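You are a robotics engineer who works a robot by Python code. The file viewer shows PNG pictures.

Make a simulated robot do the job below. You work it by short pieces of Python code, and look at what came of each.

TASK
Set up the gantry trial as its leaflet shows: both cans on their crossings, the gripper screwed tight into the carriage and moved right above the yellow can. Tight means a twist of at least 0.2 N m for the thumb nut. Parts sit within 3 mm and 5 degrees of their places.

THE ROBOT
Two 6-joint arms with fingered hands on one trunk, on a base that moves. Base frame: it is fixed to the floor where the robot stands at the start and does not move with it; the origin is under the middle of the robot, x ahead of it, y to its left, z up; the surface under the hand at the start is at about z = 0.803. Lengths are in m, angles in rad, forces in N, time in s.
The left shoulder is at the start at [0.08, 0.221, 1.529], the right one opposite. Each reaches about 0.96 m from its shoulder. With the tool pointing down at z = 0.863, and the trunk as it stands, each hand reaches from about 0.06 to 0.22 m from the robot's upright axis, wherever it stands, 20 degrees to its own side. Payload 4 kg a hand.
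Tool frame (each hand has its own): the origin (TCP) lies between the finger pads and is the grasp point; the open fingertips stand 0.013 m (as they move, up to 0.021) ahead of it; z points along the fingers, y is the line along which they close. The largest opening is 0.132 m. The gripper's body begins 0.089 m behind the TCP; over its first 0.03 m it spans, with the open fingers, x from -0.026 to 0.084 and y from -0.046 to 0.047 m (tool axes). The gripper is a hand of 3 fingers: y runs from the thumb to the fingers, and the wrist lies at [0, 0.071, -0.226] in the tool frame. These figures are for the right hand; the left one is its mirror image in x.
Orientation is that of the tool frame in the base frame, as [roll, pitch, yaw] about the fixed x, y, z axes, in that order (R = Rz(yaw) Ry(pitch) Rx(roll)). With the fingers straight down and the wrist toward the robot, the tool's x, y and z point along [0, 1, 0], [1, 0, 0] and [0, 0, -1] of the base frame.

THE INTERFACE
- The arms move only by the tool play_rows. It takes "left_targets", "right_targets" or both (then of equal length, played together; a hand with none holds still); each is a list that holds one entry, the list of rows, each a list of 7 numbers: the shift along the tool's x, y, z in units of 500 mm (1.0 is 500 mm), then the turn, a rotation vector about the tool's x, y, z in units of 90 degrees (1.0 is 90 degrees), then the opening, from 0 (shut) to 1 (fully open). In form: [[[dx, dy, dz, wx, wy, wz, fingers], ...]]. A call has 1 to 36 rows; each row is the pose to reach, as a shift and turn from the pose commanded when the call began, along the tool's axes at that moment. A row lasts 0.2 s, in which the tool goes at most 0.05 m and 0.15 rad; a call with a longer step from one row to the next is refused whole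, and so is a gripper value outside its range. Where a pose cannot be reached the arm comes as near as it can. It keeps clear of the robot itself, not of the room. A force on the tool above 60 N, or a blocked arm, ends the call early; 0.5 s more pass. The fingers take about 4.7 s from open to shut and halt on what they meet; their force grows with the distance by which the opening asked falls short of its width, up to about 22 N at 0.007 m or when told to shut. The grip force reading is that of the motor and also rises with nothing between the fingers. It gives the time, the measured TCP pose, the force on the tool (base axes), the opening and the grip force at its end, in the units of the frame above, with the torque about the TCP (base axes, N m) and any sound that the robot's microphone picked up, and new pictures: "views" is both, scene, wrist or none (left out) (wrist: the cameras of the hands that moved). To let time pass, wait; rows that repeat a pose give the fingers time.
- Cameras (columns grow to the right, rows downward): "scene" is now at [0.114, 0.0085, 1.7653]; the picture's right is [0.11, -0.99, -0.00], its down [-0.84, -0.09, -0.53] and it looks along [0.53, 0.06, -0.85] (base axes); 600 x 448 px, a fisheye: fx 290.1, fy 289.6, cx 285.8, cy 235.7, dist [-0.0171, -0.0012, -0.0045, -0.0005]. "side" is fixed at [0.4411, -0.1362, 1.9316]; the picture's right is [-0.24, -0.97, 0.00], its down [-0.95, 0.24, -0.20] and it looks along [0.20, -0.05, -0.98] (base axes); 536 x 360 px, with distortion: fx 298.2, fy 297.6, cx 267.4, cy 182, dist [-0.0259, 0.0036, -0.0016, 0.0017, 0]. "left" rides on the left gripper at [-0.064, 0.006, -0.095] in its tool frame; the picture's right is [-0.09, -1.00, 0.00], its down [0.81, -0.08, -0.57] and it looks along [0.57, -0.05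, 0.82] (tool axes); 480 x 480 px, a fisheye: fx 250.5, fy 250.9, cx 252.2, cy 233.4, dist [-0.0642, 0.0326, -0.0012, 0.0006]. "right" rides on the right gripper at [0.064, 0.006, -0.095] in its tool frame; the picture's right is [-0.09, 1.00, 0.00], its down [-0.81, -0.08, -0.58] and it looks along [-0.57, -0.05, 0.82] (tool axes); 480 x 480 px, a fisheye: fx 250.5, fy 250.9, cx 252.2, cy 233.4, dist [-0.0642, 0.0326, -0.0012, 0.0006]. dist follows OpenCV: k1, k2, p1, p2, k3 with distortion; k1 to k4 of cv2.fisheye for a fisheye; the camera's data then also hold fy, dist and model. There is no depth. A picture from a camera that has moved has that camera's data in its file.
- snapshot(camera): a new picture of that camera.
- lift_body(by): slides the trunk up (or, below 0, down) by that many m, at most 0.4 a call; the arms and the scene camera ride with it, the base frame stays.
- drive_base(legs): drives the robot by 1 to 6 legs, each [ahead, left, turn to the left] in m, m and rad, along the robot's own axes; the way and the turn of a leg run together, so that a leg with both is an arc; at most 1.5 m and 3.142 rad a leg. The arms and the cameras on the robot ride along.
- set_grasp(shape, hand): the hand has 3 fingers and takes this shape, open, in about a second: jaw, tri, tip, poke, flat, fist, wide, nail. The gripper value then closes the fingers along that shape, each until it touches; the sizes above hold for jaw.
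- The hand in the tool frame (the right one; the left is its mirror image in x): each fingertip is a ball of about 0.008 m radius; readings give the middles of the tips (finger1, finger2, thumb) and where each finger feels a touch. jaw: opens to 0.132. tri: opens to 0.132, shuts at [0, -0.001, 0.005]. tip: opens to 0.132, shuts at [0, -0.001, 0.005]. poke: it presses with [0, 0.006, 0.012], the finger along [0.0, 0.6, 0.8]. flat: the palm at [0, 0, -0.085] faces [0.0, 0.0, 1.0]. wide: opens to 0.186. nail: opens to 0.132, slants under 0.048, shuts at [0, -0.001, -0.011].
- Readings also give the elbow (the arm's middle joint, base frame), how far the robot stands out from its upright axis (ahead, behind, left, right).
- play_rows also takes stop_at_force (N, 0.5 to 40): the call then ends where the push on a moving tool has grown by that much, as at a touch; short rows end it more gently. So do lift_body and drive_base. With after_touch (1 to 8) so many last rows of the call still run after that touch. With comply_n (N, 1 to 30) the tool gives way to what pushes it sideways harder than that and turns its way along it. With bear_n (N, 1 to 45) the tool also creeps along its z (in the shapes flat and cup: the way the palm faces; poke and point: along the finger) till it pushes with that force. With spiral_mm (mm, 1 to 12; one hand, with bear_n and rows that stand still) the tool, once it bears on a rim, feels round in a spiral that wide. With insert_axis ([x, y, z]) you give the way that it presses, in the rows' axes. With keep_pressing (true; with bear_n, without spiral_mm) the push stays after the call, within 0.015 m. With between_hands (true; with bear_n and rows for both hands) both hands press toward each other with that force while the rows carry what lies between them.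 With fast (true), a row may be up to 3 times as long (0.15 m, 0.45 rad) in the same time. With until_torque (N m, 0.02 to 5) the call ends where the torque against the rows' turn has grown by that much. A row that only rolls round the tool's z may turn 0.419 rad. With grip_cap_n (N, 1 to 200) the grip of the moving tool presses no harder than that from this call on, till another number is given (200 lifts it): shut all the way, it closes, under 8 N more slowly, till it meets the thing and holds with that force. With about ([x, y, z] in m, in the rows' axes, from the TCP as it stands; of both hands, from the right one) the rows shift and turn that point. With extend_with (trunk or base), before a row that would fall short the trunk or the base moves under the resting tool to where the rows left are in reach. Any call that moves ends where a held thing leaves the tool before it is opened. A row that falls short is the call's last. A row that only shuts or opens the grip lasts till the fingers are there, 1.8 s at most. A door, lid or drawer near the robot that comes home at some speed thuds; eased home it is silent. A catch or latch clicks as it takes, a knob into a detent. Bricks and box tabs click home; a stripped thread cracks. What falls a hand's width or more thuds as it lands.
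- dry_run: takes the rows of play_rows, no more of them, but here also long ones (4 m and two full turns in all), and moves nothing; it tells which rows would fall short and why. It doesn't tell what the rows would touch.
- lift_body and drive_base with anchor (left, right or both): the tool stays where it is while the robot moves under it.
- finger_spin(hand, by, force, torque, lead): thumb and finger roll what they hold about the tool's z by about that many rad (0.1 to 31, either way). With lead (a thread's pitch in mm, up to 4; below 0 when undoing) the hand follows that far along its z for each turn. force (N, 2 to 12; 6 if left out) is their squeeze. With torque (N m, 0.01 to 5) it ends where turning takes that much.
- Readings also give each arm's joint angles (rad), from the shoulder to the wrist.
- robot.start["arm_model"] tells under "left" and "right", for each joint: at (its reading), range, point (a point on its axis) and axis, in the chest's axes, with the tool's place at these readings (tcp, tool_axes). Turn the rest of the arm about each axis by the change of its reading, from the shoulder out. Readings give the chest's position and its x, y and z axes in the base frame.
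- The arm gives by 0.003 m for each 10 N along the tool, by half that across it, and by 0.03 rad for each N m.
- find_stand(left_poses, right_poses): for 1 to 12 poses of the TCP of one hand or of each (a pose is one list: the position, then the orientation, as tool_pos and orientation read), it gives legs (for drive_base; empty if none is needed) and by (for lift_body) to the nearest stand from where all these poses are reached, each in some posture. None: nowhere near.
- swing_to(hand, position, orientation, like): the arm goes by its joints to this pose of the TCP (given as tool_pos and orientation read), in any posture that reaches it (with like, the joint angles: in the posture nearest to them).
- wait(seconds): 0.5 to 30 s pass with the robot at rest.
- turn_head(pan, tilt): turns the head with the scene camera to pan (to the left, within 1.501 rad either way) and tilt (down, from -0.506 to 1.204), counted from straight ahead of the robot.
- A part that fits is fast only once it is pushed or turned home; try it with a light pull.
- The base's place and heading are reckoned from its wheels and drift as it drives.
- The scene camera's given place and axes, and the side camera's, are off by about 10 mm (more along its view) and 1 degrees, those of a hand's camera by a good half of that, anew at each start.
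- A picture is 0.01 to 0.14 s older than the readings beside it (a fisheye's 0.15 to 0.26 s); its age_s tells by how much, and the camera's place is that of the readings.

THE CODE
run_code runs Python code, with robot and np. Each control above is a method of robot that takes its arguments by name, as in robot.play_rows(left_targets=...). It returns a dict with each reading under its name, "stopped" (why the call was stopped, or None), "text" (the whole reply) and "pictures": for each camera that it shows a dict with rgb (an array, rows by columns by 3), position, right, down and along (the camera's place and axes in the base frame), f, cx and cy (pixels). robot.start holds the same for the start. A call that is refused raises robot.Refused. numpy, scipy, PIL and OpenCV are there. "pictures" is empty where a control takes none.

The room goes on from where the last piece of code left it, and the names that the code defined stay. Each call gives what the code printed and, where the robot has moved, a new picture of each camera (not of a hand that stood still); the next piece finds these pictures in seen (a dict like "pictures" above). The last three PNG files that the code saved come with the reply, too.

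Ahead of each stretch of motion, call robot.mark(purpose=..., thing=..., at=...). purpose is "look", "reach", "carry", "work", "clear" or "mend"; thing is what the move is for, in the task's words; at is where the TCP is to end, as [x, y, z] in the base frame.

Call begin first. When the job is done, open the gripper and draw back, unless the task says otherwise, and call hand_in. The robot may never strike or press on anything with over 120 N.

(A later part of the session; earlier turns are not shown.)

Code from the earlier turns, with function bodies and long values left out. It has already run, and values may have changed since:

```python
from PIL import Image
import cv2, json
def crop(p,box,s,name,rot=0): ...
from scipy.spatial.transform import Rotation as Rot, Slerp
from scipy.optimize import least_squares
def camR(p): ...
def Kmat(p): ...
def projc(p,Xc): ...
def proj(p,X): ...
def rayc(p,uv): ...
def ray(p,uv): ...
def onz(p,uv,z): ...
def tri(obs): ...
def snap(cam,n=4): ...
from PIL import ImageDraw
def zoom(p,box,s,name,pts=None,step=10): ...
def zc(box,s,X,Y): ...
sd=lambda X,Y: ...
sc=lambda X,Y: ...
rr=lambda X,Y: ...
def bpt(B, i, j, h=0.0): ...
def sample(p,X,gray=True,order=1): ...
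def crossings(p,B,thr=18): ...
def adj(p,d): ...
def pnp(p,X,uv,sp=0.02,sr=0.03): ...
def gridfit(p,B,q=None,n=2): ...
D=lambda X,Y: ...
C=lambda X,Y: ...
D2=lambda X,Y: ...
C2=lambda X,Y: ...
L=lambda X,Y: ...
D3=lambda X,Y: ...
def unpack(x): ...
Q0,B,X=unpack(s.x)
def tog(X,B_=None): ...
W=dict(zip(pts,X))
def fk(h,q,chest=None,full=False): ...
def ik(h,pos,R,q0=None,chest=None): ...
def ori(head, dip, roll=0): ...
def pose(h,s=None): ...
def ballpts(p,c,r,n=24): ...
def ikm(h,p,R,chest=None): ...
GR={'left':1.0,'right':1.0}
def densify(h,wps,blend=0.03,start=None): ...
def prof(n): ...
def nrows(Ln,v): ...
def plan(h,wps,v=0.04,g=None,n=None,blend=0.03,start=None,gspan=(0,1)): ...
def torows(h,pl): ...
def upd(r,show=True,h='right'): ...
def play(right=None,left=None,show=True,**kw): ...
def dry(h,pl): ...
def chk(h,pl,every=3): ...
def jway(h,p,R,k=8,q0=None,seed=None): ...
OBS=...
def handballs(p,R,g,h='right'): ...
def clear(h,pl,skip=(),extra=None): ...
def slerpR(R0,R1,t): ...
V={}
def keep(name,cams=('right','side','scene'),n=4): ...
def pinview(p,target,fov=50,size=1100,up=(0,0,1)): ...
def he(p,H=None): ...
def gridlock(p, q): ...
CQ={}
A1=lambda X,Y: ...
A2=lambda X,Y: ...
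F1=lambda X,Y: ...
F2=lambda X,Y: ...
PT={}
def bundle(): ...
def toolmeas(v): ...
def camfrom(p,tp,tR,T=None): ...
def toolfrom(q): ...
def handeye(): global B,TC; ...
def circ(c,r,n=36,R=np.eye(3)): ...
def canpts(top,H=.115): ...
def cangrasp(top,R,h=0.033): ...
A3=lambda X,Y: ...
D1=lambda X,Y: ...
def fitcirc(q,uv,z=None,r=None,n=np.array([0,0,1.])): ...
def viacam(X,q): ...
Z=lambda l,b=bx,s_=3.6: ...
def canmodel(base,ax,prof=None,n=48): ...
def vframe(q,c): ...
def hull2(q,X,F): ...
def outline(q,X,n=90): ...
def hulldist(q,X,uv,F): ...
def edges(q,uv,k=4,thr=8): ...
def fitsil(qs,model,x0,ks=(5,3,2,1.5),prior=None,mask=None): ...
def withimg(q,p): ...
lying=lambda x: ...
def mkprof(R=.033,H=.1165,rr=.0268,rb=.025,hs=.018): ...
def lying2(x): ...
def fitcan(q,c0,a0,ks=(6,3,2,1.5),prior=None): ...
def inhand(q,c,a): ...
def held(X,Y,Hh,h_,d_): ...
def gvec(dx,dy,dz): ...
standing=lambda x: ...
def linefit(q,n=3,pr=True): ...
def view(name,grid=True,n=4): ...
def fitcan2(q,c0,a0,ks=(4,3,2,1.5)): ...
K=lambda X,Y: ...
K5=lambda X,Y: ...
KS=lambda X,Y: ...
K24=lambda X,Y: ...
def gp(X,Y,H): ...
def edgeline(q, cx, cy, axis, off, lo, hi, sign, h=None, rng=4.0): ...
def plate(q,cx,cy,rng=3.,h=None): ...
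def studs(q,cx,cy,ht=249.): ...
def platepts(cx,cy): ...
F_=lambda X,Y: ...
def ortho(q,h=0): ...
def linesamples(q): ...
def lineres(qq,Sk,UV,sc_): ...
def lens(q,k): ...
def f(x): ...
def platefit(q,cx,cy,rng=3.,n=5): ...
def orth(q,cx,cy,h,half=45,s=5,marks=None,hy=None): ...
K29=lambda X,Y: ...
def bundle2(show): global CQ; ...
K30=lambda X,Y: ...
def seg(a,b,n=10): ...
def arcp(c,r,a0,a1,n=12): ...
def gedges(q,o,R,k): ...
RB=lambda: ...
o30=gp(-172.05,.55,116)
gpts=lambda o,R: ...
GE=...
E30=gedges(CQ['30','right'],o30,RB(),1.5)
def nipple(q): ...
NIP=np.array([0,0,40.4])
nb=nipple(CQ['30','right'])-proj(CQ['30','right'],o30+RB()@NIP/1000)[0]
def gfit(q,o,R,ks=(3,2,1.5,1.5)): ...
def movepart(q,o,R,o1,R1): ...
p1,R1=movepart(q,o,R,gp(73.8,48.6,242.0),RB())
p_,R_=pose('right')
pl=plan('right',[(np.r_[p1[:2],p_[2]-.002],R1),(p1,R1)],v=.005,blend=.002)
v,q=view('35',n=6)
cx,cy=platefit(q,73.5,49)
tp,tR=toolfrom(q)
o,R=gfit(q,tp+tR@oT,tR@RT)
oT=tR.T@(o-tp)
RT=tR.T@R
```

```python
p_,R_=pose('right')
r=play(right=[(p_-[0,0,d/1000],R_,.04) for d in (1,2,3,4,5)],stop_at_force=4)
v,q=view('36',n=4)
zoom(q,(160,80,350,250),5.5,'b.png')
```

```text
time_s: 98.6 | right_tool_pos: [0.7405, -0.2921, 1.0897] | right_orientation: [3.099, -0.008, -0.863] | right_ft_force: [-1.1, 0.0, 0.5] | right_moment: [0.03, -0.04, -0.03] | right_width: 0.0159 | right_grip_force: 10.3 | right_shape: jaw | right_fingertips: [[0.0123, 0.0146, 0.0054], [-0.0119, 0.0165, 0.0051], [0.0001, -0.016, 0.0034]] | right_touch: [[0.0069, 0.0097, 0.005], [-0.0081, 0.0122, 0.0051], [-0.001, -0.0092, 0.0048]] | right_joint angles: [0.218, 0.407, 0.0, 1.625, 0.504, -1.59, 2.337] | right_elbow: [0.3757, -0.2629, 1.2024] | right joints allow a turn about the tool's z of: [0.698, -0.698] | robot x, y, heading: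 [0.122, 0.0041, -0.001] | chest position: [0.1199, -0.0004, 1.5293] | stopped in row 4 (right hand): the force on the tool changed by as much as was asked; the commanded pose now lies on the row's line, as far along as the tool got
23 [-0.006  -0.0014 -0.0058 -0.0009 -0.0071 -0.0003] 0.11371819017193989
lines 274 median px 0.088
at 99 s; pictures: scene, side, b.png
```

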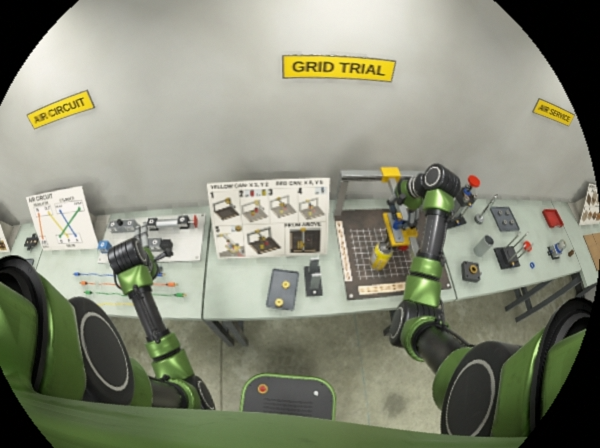

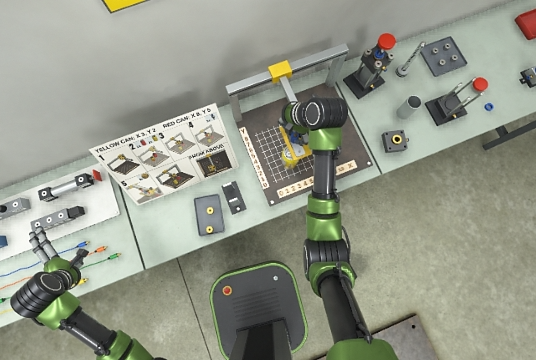

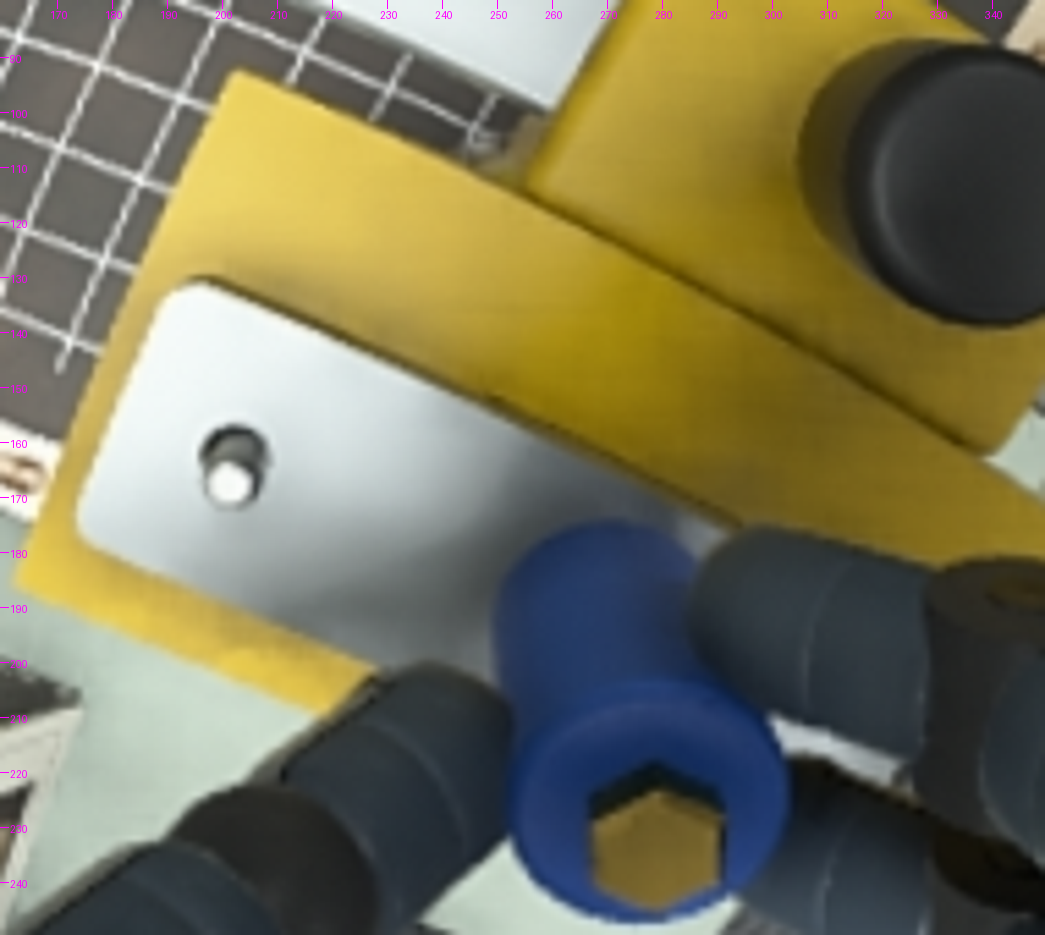

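```python
def elev(q,c,half=22,s=12,h0=-12,h1=24):
    d=c-q['position'];d[2]=0;d/=np.linalg.norm(d);u=np.array([d[1],-d[0],0]);us=np.arange(-half,half,1/s);hs=np.arange(h1,h0,-1/s);UU,HH=np.meshgrid(us,hs)
    X=np.r_[c[:2],B[2]]+UU[...,None]*u/1000+HH[...,None]*np.array([0,0,.001]);im=Image.fromarray(sample(q,X,gray=False,order=3));dr=ImageDraw.Draw(im)
    for h_ in range(int(np.ceil(h0/5))*5,h1,5): dr.text((0,(h1-h_)*s-5),'%d --'%h_,fill=(255,0,255))
    for y_ in range(-15,20,5): dr.text(((y_+half)*s,(h1-h0)*s-14),'|%d'%y_,fill=(255,0,255))
    e=q['position']-c;dr.text((60,2),'elev %.0f'%np.degrees(np.arctan2(e[2],np.hypot(*e[:2]))),fill=(255,0,255));return np.array(im)
Image.fromarray(np.vstack([np.hstack([elev(CQ['10','right'],W['nutF']),elev(CQ['22','right'],W['nutN'])]),np.hstack([elev(CQ['30','right'],W['nutN']),elev(CQ['29','right'],W['nutF'])])])).save('a.png')
g_=tog(W['nutN']);Image.fromarray(np.hstack([orth(CQ['3','right'],g_[0],g_[1],13,30,8,circ(W['nutN'],.012)),orth(CQ['30','right'],g_[0],g_[1],13,30,8,circ(W['nutN'],.012))])).save('b.png')
Image.fromarray(orth(CQ['2','right'],-265,-20,8,100,4.5,np.vstack([circ(W['nutN'],.012),circ(W['nutF'],.012)]))).save('c.png')
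```

```text
at 99 s; pictures: a.png, b.png, c.png
```

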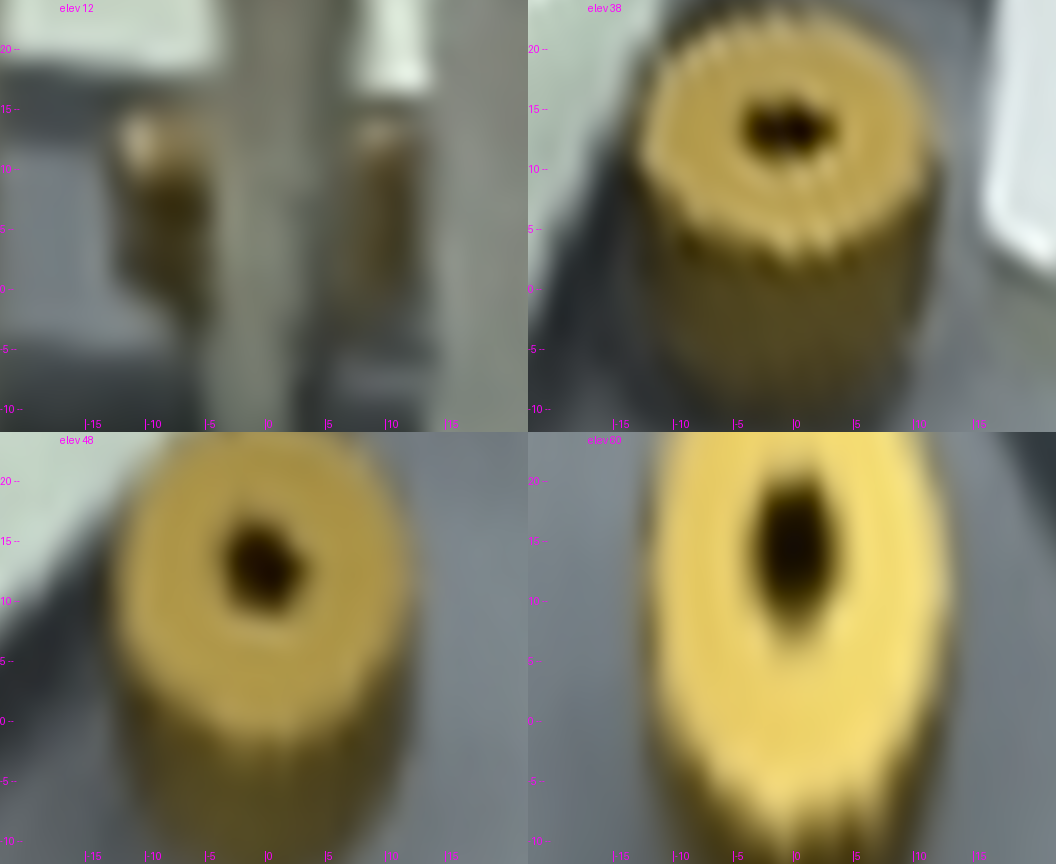

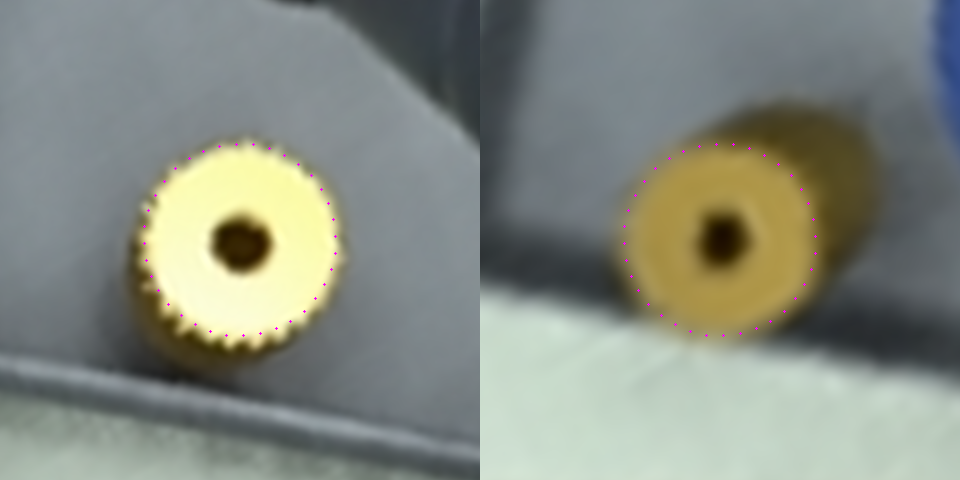

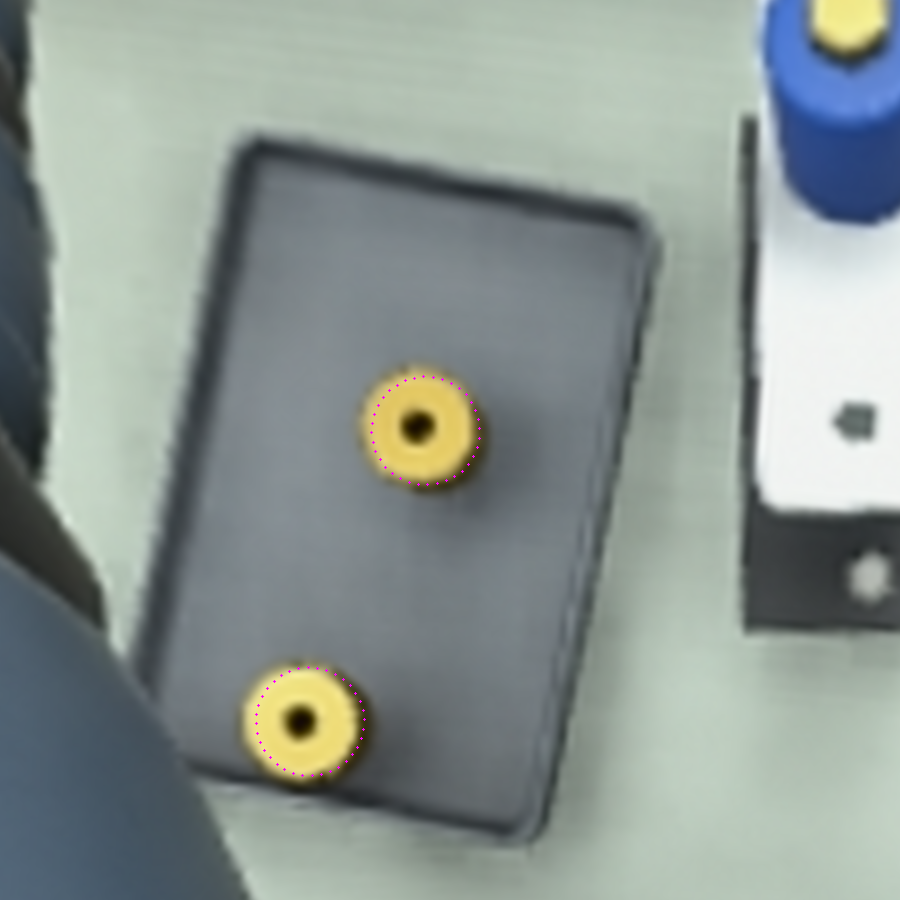

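```python
del OBS['gtop'];OBS['stand']=((-190,-34,-10),(-154,34,111));OBS['blue']=((62,37,240),(86,61,284))
p_,R_=pose('right');wA=gp(10,25,325);GR['right']=.28
pl=[(p_,R_,.28)]+plan('right',[(p_+[0,0,.038],R_),(wA,ori(-38,84))],v=.03,g=.4,blend=.025)
clear('right',pl[3:])
robot.mark(purpose='clear',thing='gripper',at=wA.tolist())
r=play(right=pl)
robot.mark(purpose='reach',thing='thumb nut',at=W['nutF'].tolist())
r=upd(robot.set_grasp(shape='tip',hand='right'));GR['right']=1.0
v,q=view('37',n=6);platefit(q,73.5,49);platefit(withimg(CQ['1','side'],v['side']),74,50,8)
zoom(q,(190,0,410,190),5,'a.png')
```

```text
right 4 rows; ik 0.0 [ 0.12  0.31  0.    1.9   0.54 -1.71  2.29] [('blue', (22, 0, 0)), ('knobY', (52, 0, 0)), ('carr', (55, 0, 8)), ('arm', (83, 0, 0)), ('knobX', (87, 0, 4))]
time_s: 101.3 | right_tool_pos: [0.7006, -0.2352, 1.1345] | right_orientation: [3.133, -0.106, -0.662] | right_ft_force: [-0.6, 0.2, 0.4] | right_moment: [-0.01, -0.03, -0.02] | right_width: 0.0532 | right_grip_force: 0.1 | right_shape: jaw | right_fingertips: [[0.0121, 0.0335, 0.0047], [-0.0127, 0.0343, 0.0049], [0.0001, -0.0356, 0.0039]] | right_joint angles: [0.12, 0.304, 0.0, 1.922, 0.534, -1.721, 2.293] | right_elbow: [0.3428, -0.2386, 1.1828] | right joints allow a turn about the tool's z of: [0.698, -0.524] | robot x, y, heading: [0.122, 0.0041, -0.001] | chest position: [0.1198, -0.0001, 1.5293]
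time_s: 102.2 | right_tool_pos: [0.7005, -0.2353, 1.1346] | right_orientation: [3.135, -0.105, -0.664] | right_ft_force: [0.4, -0.2, -0.4] | right_moment: [-0.01, 0.0, -0.02] | right_width: 0.1303 | right_grip_force: 0.0 | right_shape: tip | right_fingertips: [[0.0121, 0.0729, 0.0053], [-0.0125, 0.0728, 0.0065], [-0.0006, -0.0742, 0.0041]] | right_joint angles: [0.122, 0.305, 0.0, 1.92, 0.536, -1.721, 2.295] | right_elbow: [0.3439, -0.2408, 1.1826] | robot x, y, heading: [0.122, 0.0041, -0.001] | chest position: [0.1198, -0.0002, 1.5293]
24 [-0.0014 -0.0013 -0.0054 -0.0024  0.0031 -0.0002] 0.10016576887879079
lines 261 median px 0.087
74.22 51.78 {'L': 73.5, 'R': 73.9, 'F': 51.7, 'Bk': 51.9, 'wL': 74.0, 'wR': 75.5, 'wF': nan, 'wB': nan}
code56:6: RuntimeWarning: Mean of empty slice
  d={k:e[k]-OFFS[k] for k in e};cx=np.nanmean([d[k] for k in ('L','R','wL','wR')]+[np.nan]);cy=np.nanmean([d[k] for k in ('F','Bk','wF','wB')]+[np.nan])
nan nan {'L': nan, 'R': nan, 'F': nan, 'Bk': nan, 'wL': nan, 'wR': nan, 'wF': nan, 'wB': nan}
at 102 s; pictures: scene, right, side, a.png
```

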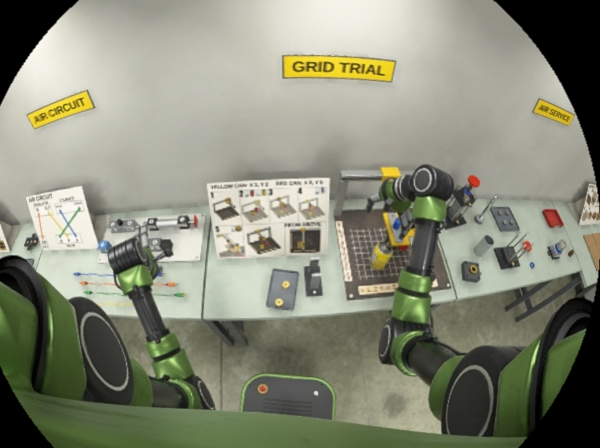

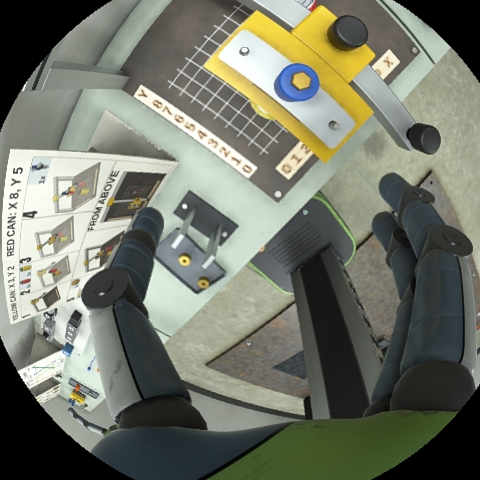

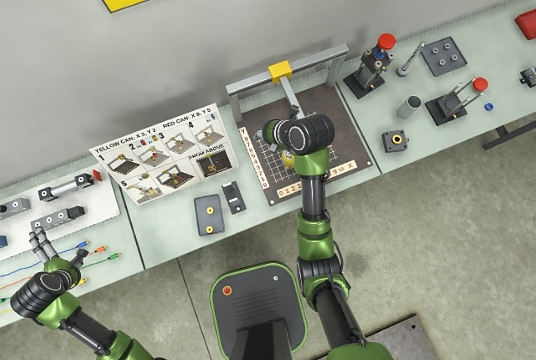

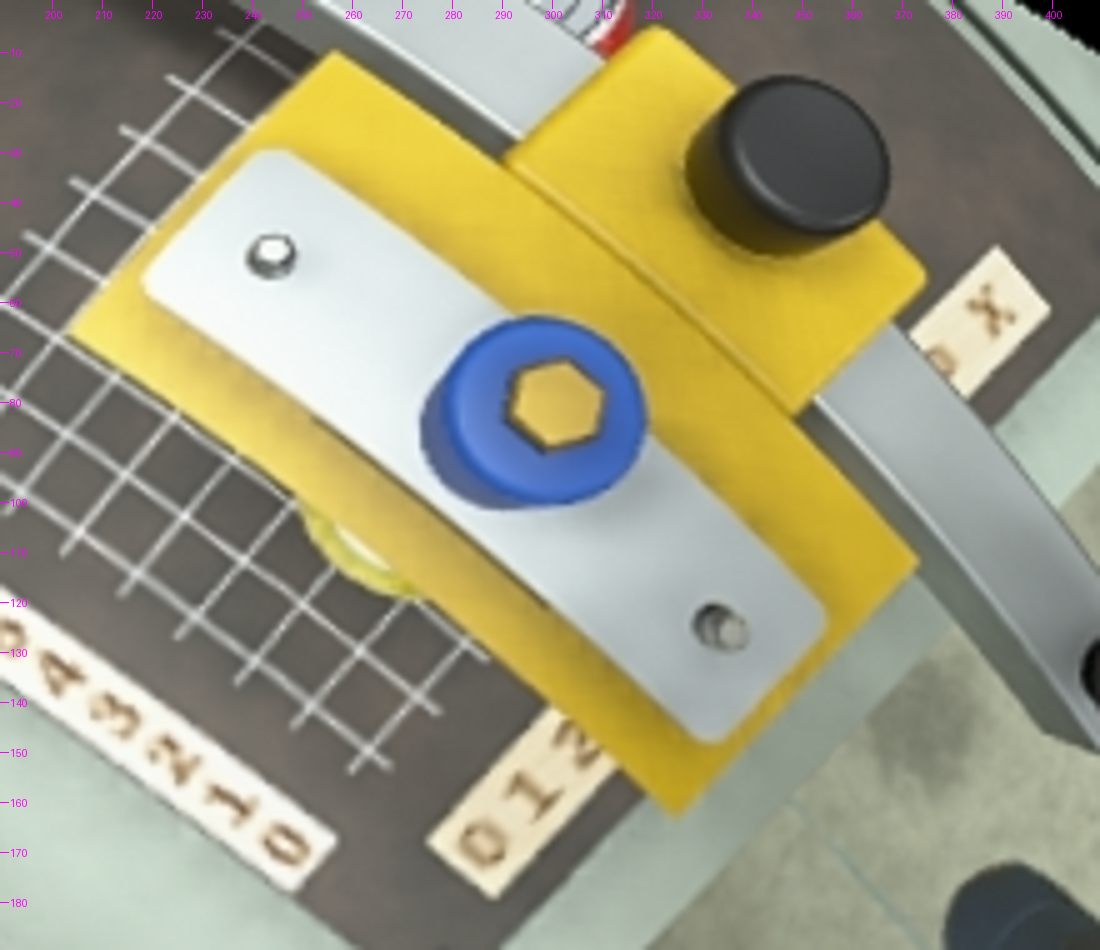

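```python
Rn=ori(-8,90);pn=W['nutF']+gvec(-5,2.5,3)+[0,0,-.0055]-Rn@np.array([0,.002,.0047]);pre=pn+[0,0,.04]
pl=plan('right',[(gp(-170,0,235),ori(-22,88)),(pre+gvec(6,0,80),Rn),(pre,Rn)],v=.044,g=.3,blend=.07)
clear('right',pl+[(pn,Rn,.3)]);t_=robot.dry_run(right_targets=[torows('right',pl+[(pn,Rn,.3)])])['text'];assert 'every row' in t_,t_
r=play(right=pl)
v,q=view('38',grid=False)
zoom(q,(120,30,480,390),3,'a.png',proj(q,np.array([W[k] for k in ('sbolt','sbolt2','sFR','sBR','sFL','nutN','nutF','trayBL')])),step=20)
```

```text
right 14 rows; ik 0.0 [-0.44  0.29  0.    1.    0.7  -0.99  1.85] [('table', (2, 13, 0)), ('stand', (27, 9, 0)), ('carr', (48, 1, 0)), ('blue', (53, 1, 0)), ('leaf1', (73, 13, 16))]
time_s: 105.3 | right_tool_pos: [0.6203, 0.0437, 0.866] | right_orientation: [3.139, -0.002, -0.133] | right_ft_force: [0.2, 0.8, -0.1] | right_moment: [0.0, 0.01, -0.04] | right_width: 0.0391 | right_grip_force: 0.1 | right_shape: tip | right_fingertips: [[0.0117, 0.0273, 0.0045], [-0.0122, 0.028, 0.0049], [0.0002, -0.0273, 0.004]] | right_joint angles: [-0.442, 0.23, 0.0, 1.216, 0.642, -1.114, 1.95] | right_elbow: [0.3075, -0.1699, 1.1736] | right joints allow a turn about the tool's z of: [0.698, -5.236] | robot x, y, heading: [0.122, 0.0041, -0.001] | chest position: [0.1183, 0.0015, 1.5292]
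at 105 s; pictures: scene, right, side, a.png
```

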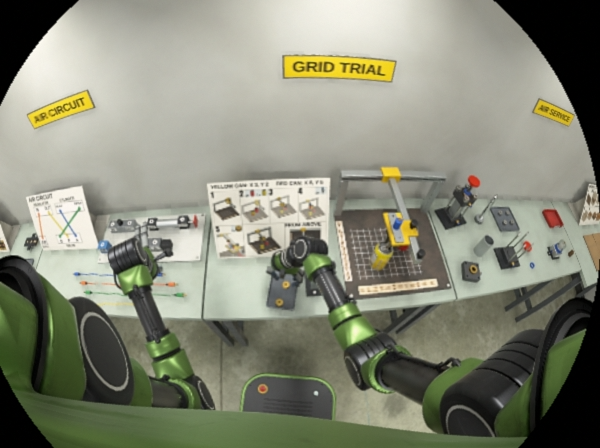

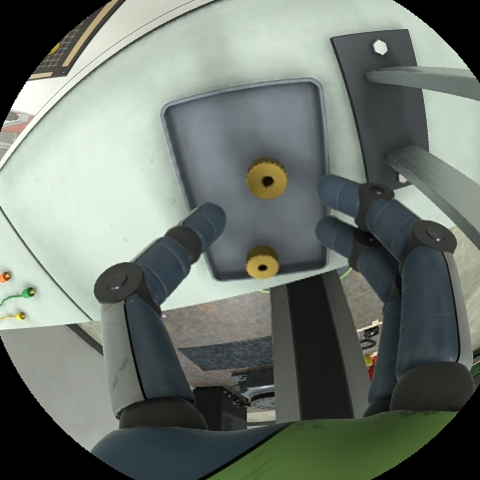

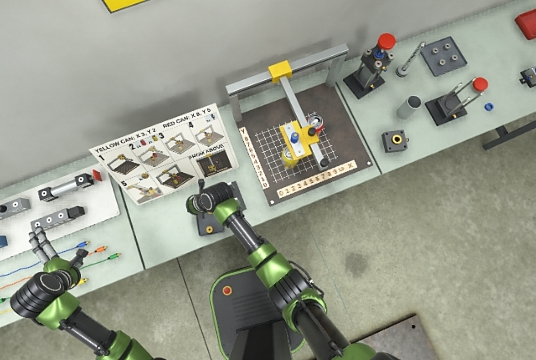

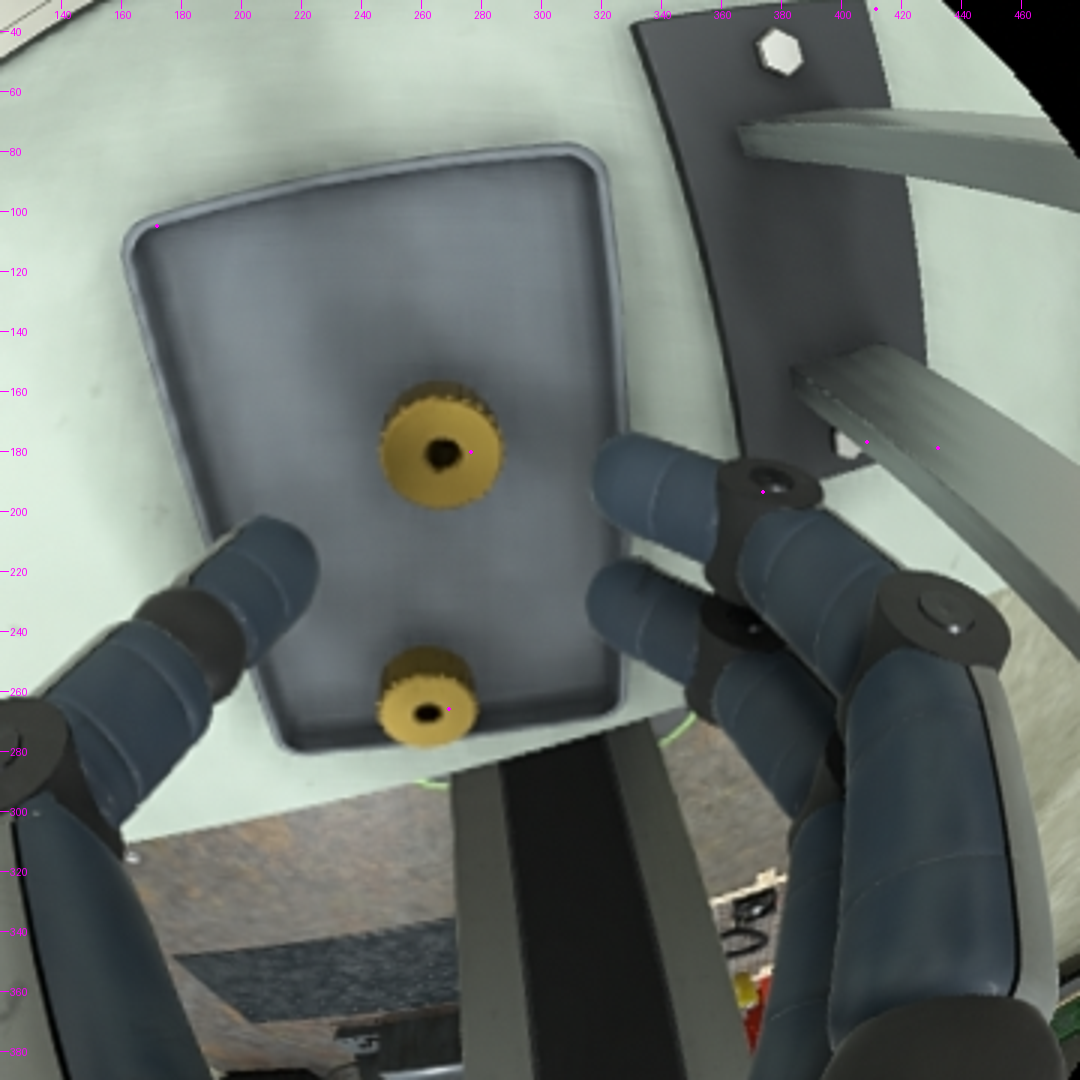

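```python
K38=lambda X,Y:zc((120,30,480,390),3,X,Y)
q,d,e=pnp(q,np.array([W[k] for k in ('nutF','nutN','sbolt2','sbolt')]),np.array([K38(442.5,453.5),K38(428,712.5),K38(780,52),K38(849,441)]),sp=.01,sr=.004);print(d,e);CQ['38','right']=q
tp,tR=toolfrom(q);print(tog(tp),tR.T@(W['nutF']-tp)*1000)
def nutpts(c,R=np.eye(3),H=.014): return np.vstack([circ(c,.0128,36,R),circ(c,.0033,12,R),circ(c-R[:,2]*H,.0128,36,R)])
zoom(q,(230,145,305,290),7,'a.png',proj(q,np.vstack([nutpts(W['nutF']),nutpts(W['nutN'])])))
```

```text
[ 0.0134 -0.1336  0.069   0.4656 -0.0635 -0.1606] 17.744485931897078
[-193.1294   -2.6816  135.2943] [-39.8048  -2.8175 139.1858]
at 105 s; pictures: a.png
```

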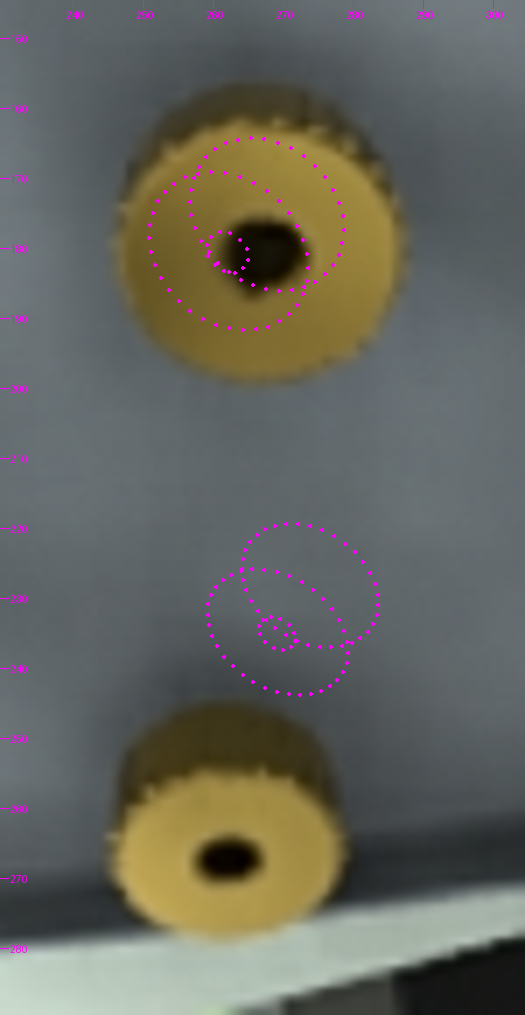

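```python
del PT['sbolt2'];W['sbolt2']=onz(CQ['30','right'],K30(364,242)[1],W['sbolt'][2])[0];print(tog(W['sbolt2']))
q=camfrom(v['right'],*toolmeas(v))
q,d,e=pnp(q,np.array([W[k] for k in ('nutF','nutN','sbolt2','sbolt')]),np.array([K38(442.5,453.5),K38(428,712.5),K38(780,52),K38(849,441)]),sp=.01,sr=.004);print(d,e);CQ['38','right']=q
tp,tR=toolfrom(q);print(tog(tp),tR.T@(W['nutF']-tp)*1000)
zoom(q,(230,145,305,290),7,'a.png',proj(q,np.vstack([nutpts(W['nutF']),nutpts(W['nutN'])])))
```

```text
[-172.1662   47.803     1.7603]
[-0.001  -0.0058 -0.0004 -0.0015 -0.001  -0.0042] 0.2371753844838523
[-270.6464  -17.326    55.1085] [ 1.4267 -0.3341 41.604 ]
at 105 s; pictures: a.png
```

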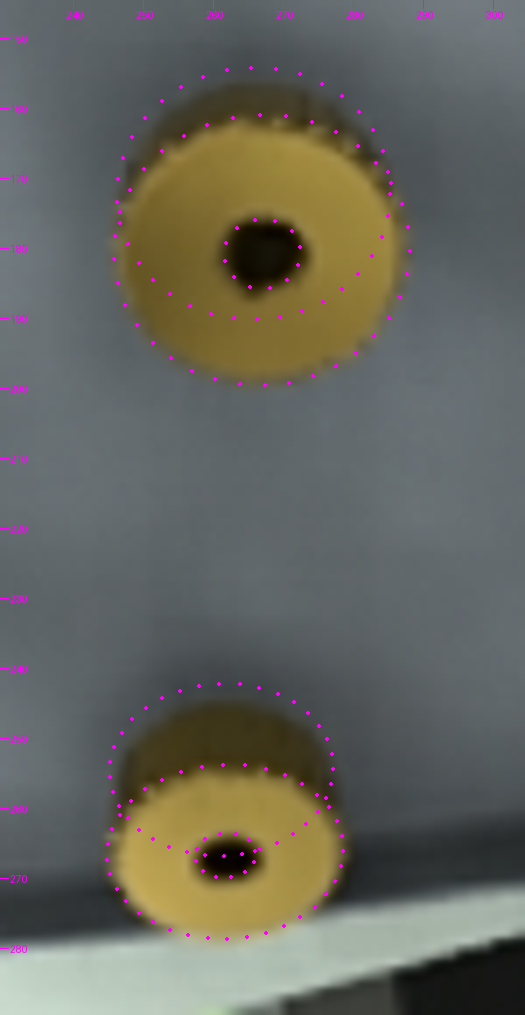

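```python
def nutpts(c,R=np.eye(3),H=.0115): return np.vstack([circ(c,.0124,36,R),circ(c,.0033,12,R),circ(c-R[:,2]*H,.0124,36,R)])
nT=np.array([0,.002,-.0008]);p_,R_=pose('right');pn=p_+R_@(tR.T@(W['nutF']-tp)-nT)
robot.mark(purpose='reach',thing='thumb nut',at=pn.tolist())
r=play(right=plan('right',[(pn+[0,0,.02],R_),(pn,R_)],v=.014,g=.25,blend=.015)+[(pn,R_,.25),(pn,R_,.06)],grip_cap_n=5)
v,q=view('39',grid=False);tp,tR=toolfrom(q)
zoom(q,(220,160,340,310),7,'a.png',proj(q,nutpts(tp+tR@nT)))
```

```text
time_s: 107.9 | right_tool_pos: [0.6225, 0.0474, 0.8231] | right_orientation: [3.139, -0.002, -0.131] | right_ft_force: [-0.4, 0.2, 0.4] | right_mean force: [-0.05, -0.14, -0.18] | right_moment: [-0.02, -0.01, -0.01] | right_width: 0.0146 | right_grip_force: 5.4 | right_shape: tip | right_fingertips: [[0.0126, 0.0158, 0.0059], [-0.0125, 0.0168, 0.0062], [0.0, -0.0172, 0.0046]] | right_touch: [[0.0068, 0.0119, 0.0055], [-0.0083, 0.0128, 0.0054], [-0.0008, -0.0103, 0.0035]] | right_joint angles: [-0.445, 0.284, 0.0, 1.009, 0.695, -0.991, 1.843] | right_elbow: [0.3248, -0.1582, 1.1813] | right joints allow a turn about the tool's z of: [0.698, -1.047] | robot x, y, heading: [0.122, 0.0041, -0.001] | chest position: [0.1185, 0.0016, 1.5292]
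at 108 s; pictures: scene, right, side, a.png
```

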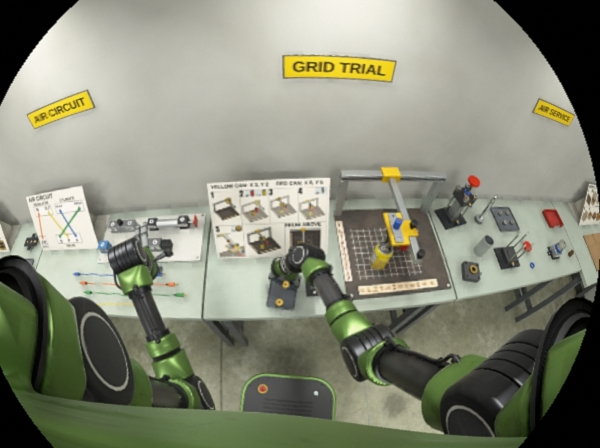

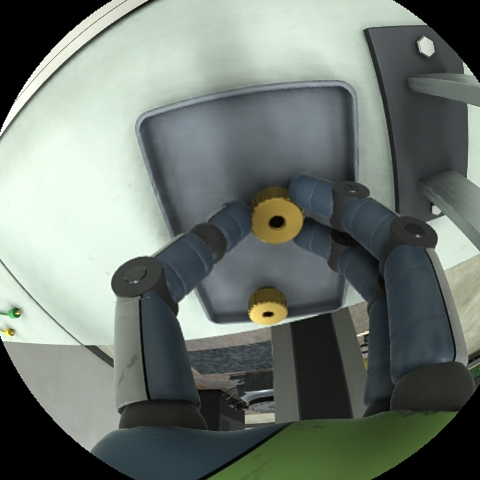

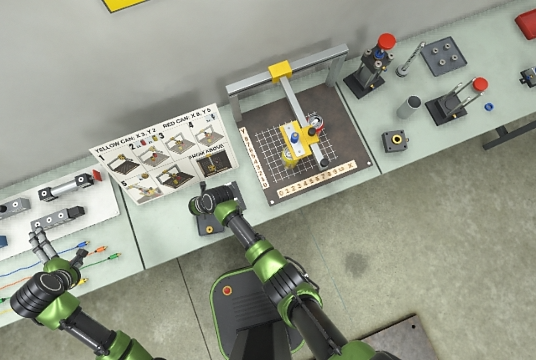

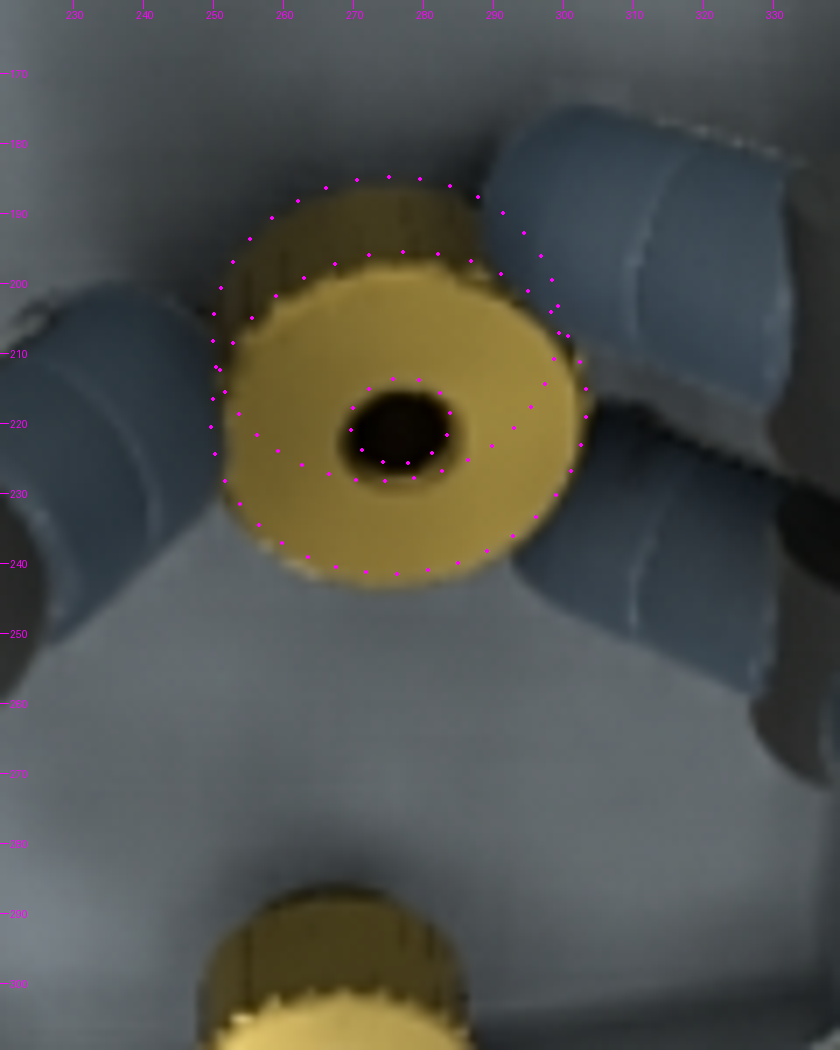

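```python
p_,R_=pose('right');nT=np.array([-.0007,.0021,-.0008])
hov=gp(74+1.5,92+5.5,296+5.5)-R_@np.array([nT[0],nT[1],0])
pl=plan('right',[(p_+[0,0,.11],R_),(gp(-170,25,240),R_),(gp(-10,85,312),R_),(hov+gvec(-10,0,8),R_),(hov,R_)],v=.04,blend=.06)
clear('right',pl[1:]+[(hov-[0,0,.04],R_,.1)],skip=('table',));t_=robot.dry_run(right_targets=[torows('right',pl)])['text'];assert 'every row' in t_,t_
robot.mark(purpose='carry',thing='thumb nut',at=(hov-[0,0,.032]).tolist())
r=play(right=pl)
v,q=view('40',n=6);cx,cy=platefit(q,74,50);tp,tR=toolfrom(q);print(tog(tp))
zoom(q,(200,120,350,280),6.5,'a.png',proj(q,np.vstack([nutpts(tp+tR@nT),studs(q,cx,cy)])))
```

```text
right 17 rows; ik 0.0 [ 0.23  0.64  0.    1.17  0.72 -1.82  1.65] [('carr', (-3, 16, 8)), ('blue', (11, 16, 5)), ('knobY', (27, 16, 5)), ('arm', (30, 16, 0)), ('stand', (41, 0, 3))]
time_s: 111.9 | right_tool_pos: [0.7798, -0.2908, 1.1126] | right_orientation: [3.141, -0.001, -0.131] | right_ft_force: [0.0, -0.6, 0.3] | right_moment: [0.01, 0.01, 0.01] | right_width: 0.0138 | right_grip_force: 4.7 | right_shape: tip | right_fingertips: [[0.0115, 0.0145, 0.0059], [-0.0125, 0.0168, 0.0062], [0.0, -0.0172, 0.0046]] | right_touch: [[0.0067, 0.0109, 0.0069], [-0.0079, 0.0119, 0.0063], [-0.0013, -0.0104, 0.0047]] | right_joint angles: [0.236, 0.646, 0.0, 1.293, 0.745, -1.915, 1.733] | right_elbow: [0.4417, -0.2809, 1.2516] | right joints allow a turn about the tool's z of: [1.396, -0.175] | robot x, y, heading: [0.122, 0.0041, -0.001] | chest position: [0.1184, -0.0003, 1.5297]
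43 [-0.0046  0.0001 -0.0056  0.     -0.0027 -0.0013] 0.1167789797063815
lines 446 median px 0.094
73.25 49.27 {'L': 73.6, 'R': 73.6, 'F': 49.1, 'Bk': 49.4, 'wL': 72.5, 'wR': nan, 'wF': nan, 'wB': nan}
[ 75.9493  91.54   296.2425]
at 112 s; pictures: scene, right, side, a.png
```

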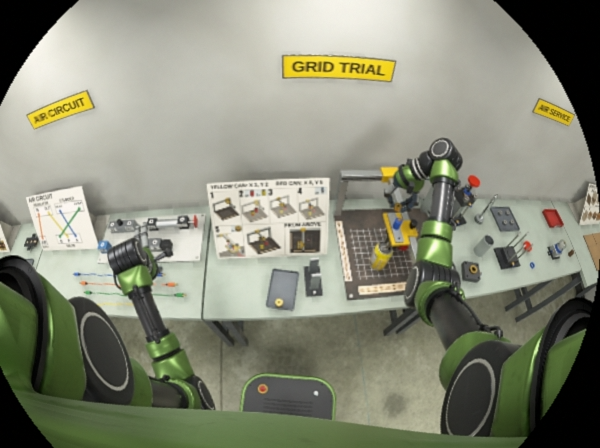

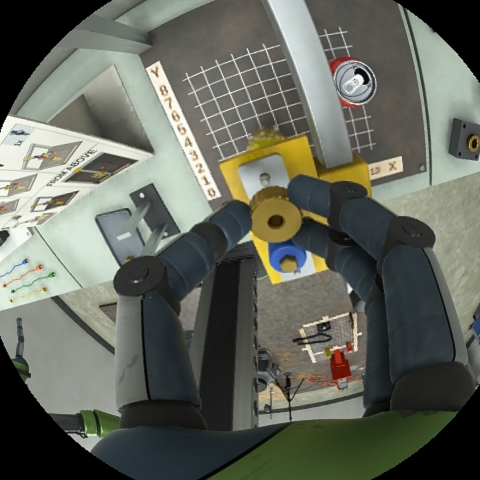

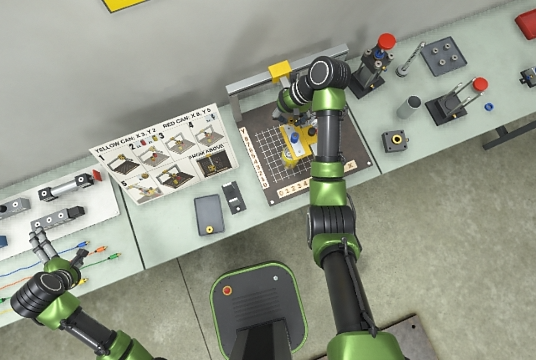

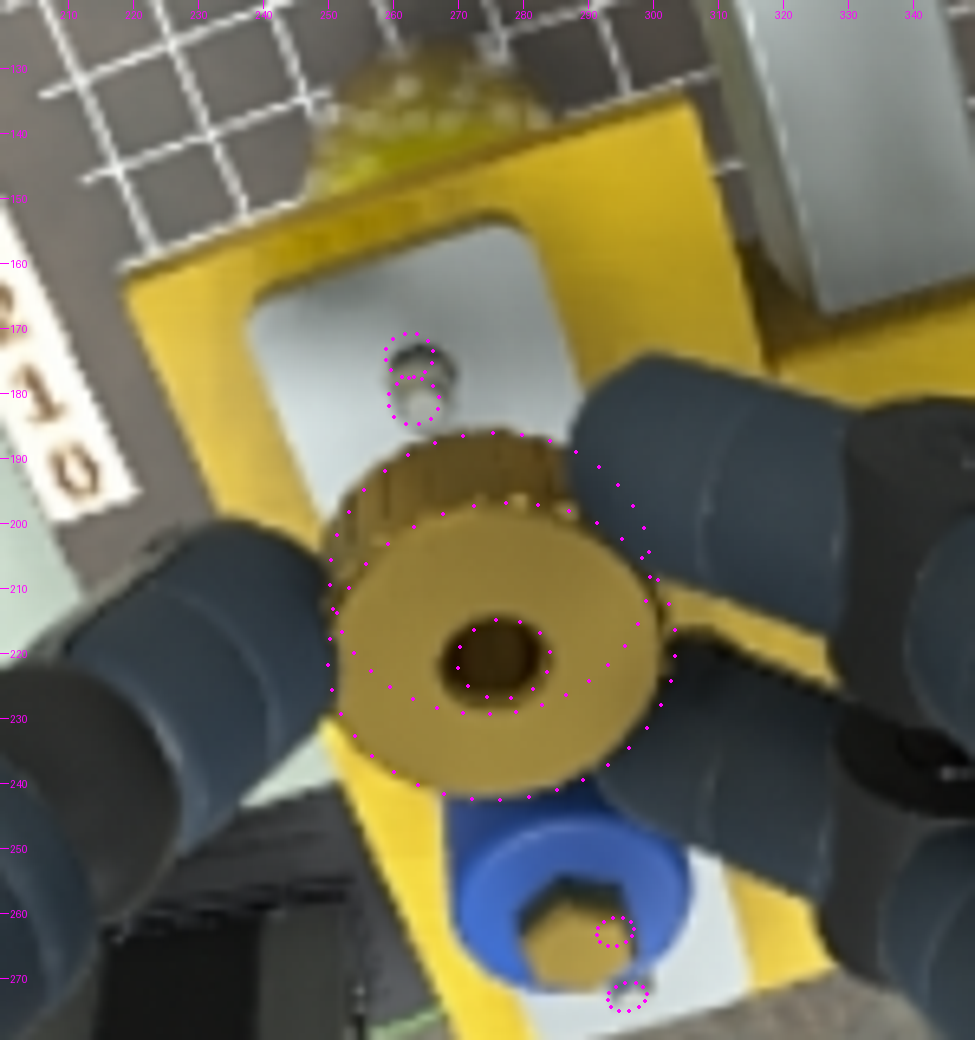

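```python
b40=(200,120,350,280)
st=onz(q,zc(b40,6.5,419,405),B[2]+.249)[0];nt=onz(q,zc(b40,6.5,496,657),tp[2]+.0008)[0];print(tog(st),tog(nt),'tool z',tR[:,2])
p_,R_=pose('right');d=st-nt;d[2]=0;ps=p_+d
r=play(right=plan('right',[(ps-[0,0,.004],R_),(ps-[0,0,.024],R_)],v=.008,blend=.004))
v,q=view('41',n=6);cx,cy=platefit(q,74,50);tp,tR=toolfrom(q);print(tog(tp))
print('nut',tog(onz(q,zc(b40,6.5,496,657),tp[2]+.0008)[0]))
zoom(q,b40,6.5,'a.png',proj(q,np.vstack([platepts(cx,cy),studs(q,cx,cy)])))
```

```text
[ 73.5856  90.7446 249.    ] [ 77.3357  90.7061 297.0425] tool z [ 0.0031 -0.0017 -1.    ]
time_s: 113.5 | right_tool_pos: [0.7819, -0.2856, 1.0877] | right_orientation: [3.139, -0.001, -0.131] | right_ft_force: [0.0, 0.0, -1.2] | right_moment: [0.0, -0.02, 0.0] | right_width: 0.0144 | right_grip_force: 4.9 | right_shape: tip | right_fingertips: [[0.0114, 0.016, 0.0057], [-0.0124, 0.0174, 0.0049], [0.0, -0.0172, 0.0046]] | right_touch: [[0.0067, 0.0119, 0.0062], [-0.0082, 0.0114, 0.0051], [-0.0023, -0.0094, 0.004]] | right_joint angles: [0.229, 0.628, 0.0, 1.248, 0.73, -1.866, 1.696] | right_elbow: [0.4399, -0.2796, 1.2497] | right joints allow a turn about the tool's z of: [1.396, -0.175] | robot x, y, heading: [0.122, 0.0041, -0.001] | chest position: [0.1184, -0.0003, 1.5297]
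43 [-0.0054 -0.0022 -0.0029  0.0019 -0.0036 -0.002 ] 0.12239467880131144
lines 469 median px 0.101
73.91 50.75 {'L': 74.0, 'R': 74.1, 'F': nan, 'Bk': 50.4, 'wL': 73.6, 'wR': nan, 'wF': nan, 'wB': 51.1}
[ 73.3306  93.6559 274.4463]
nut [ 74.7164  92.8217 275.2463]
at 113 s; pictures: scene, right, side, a.png
```

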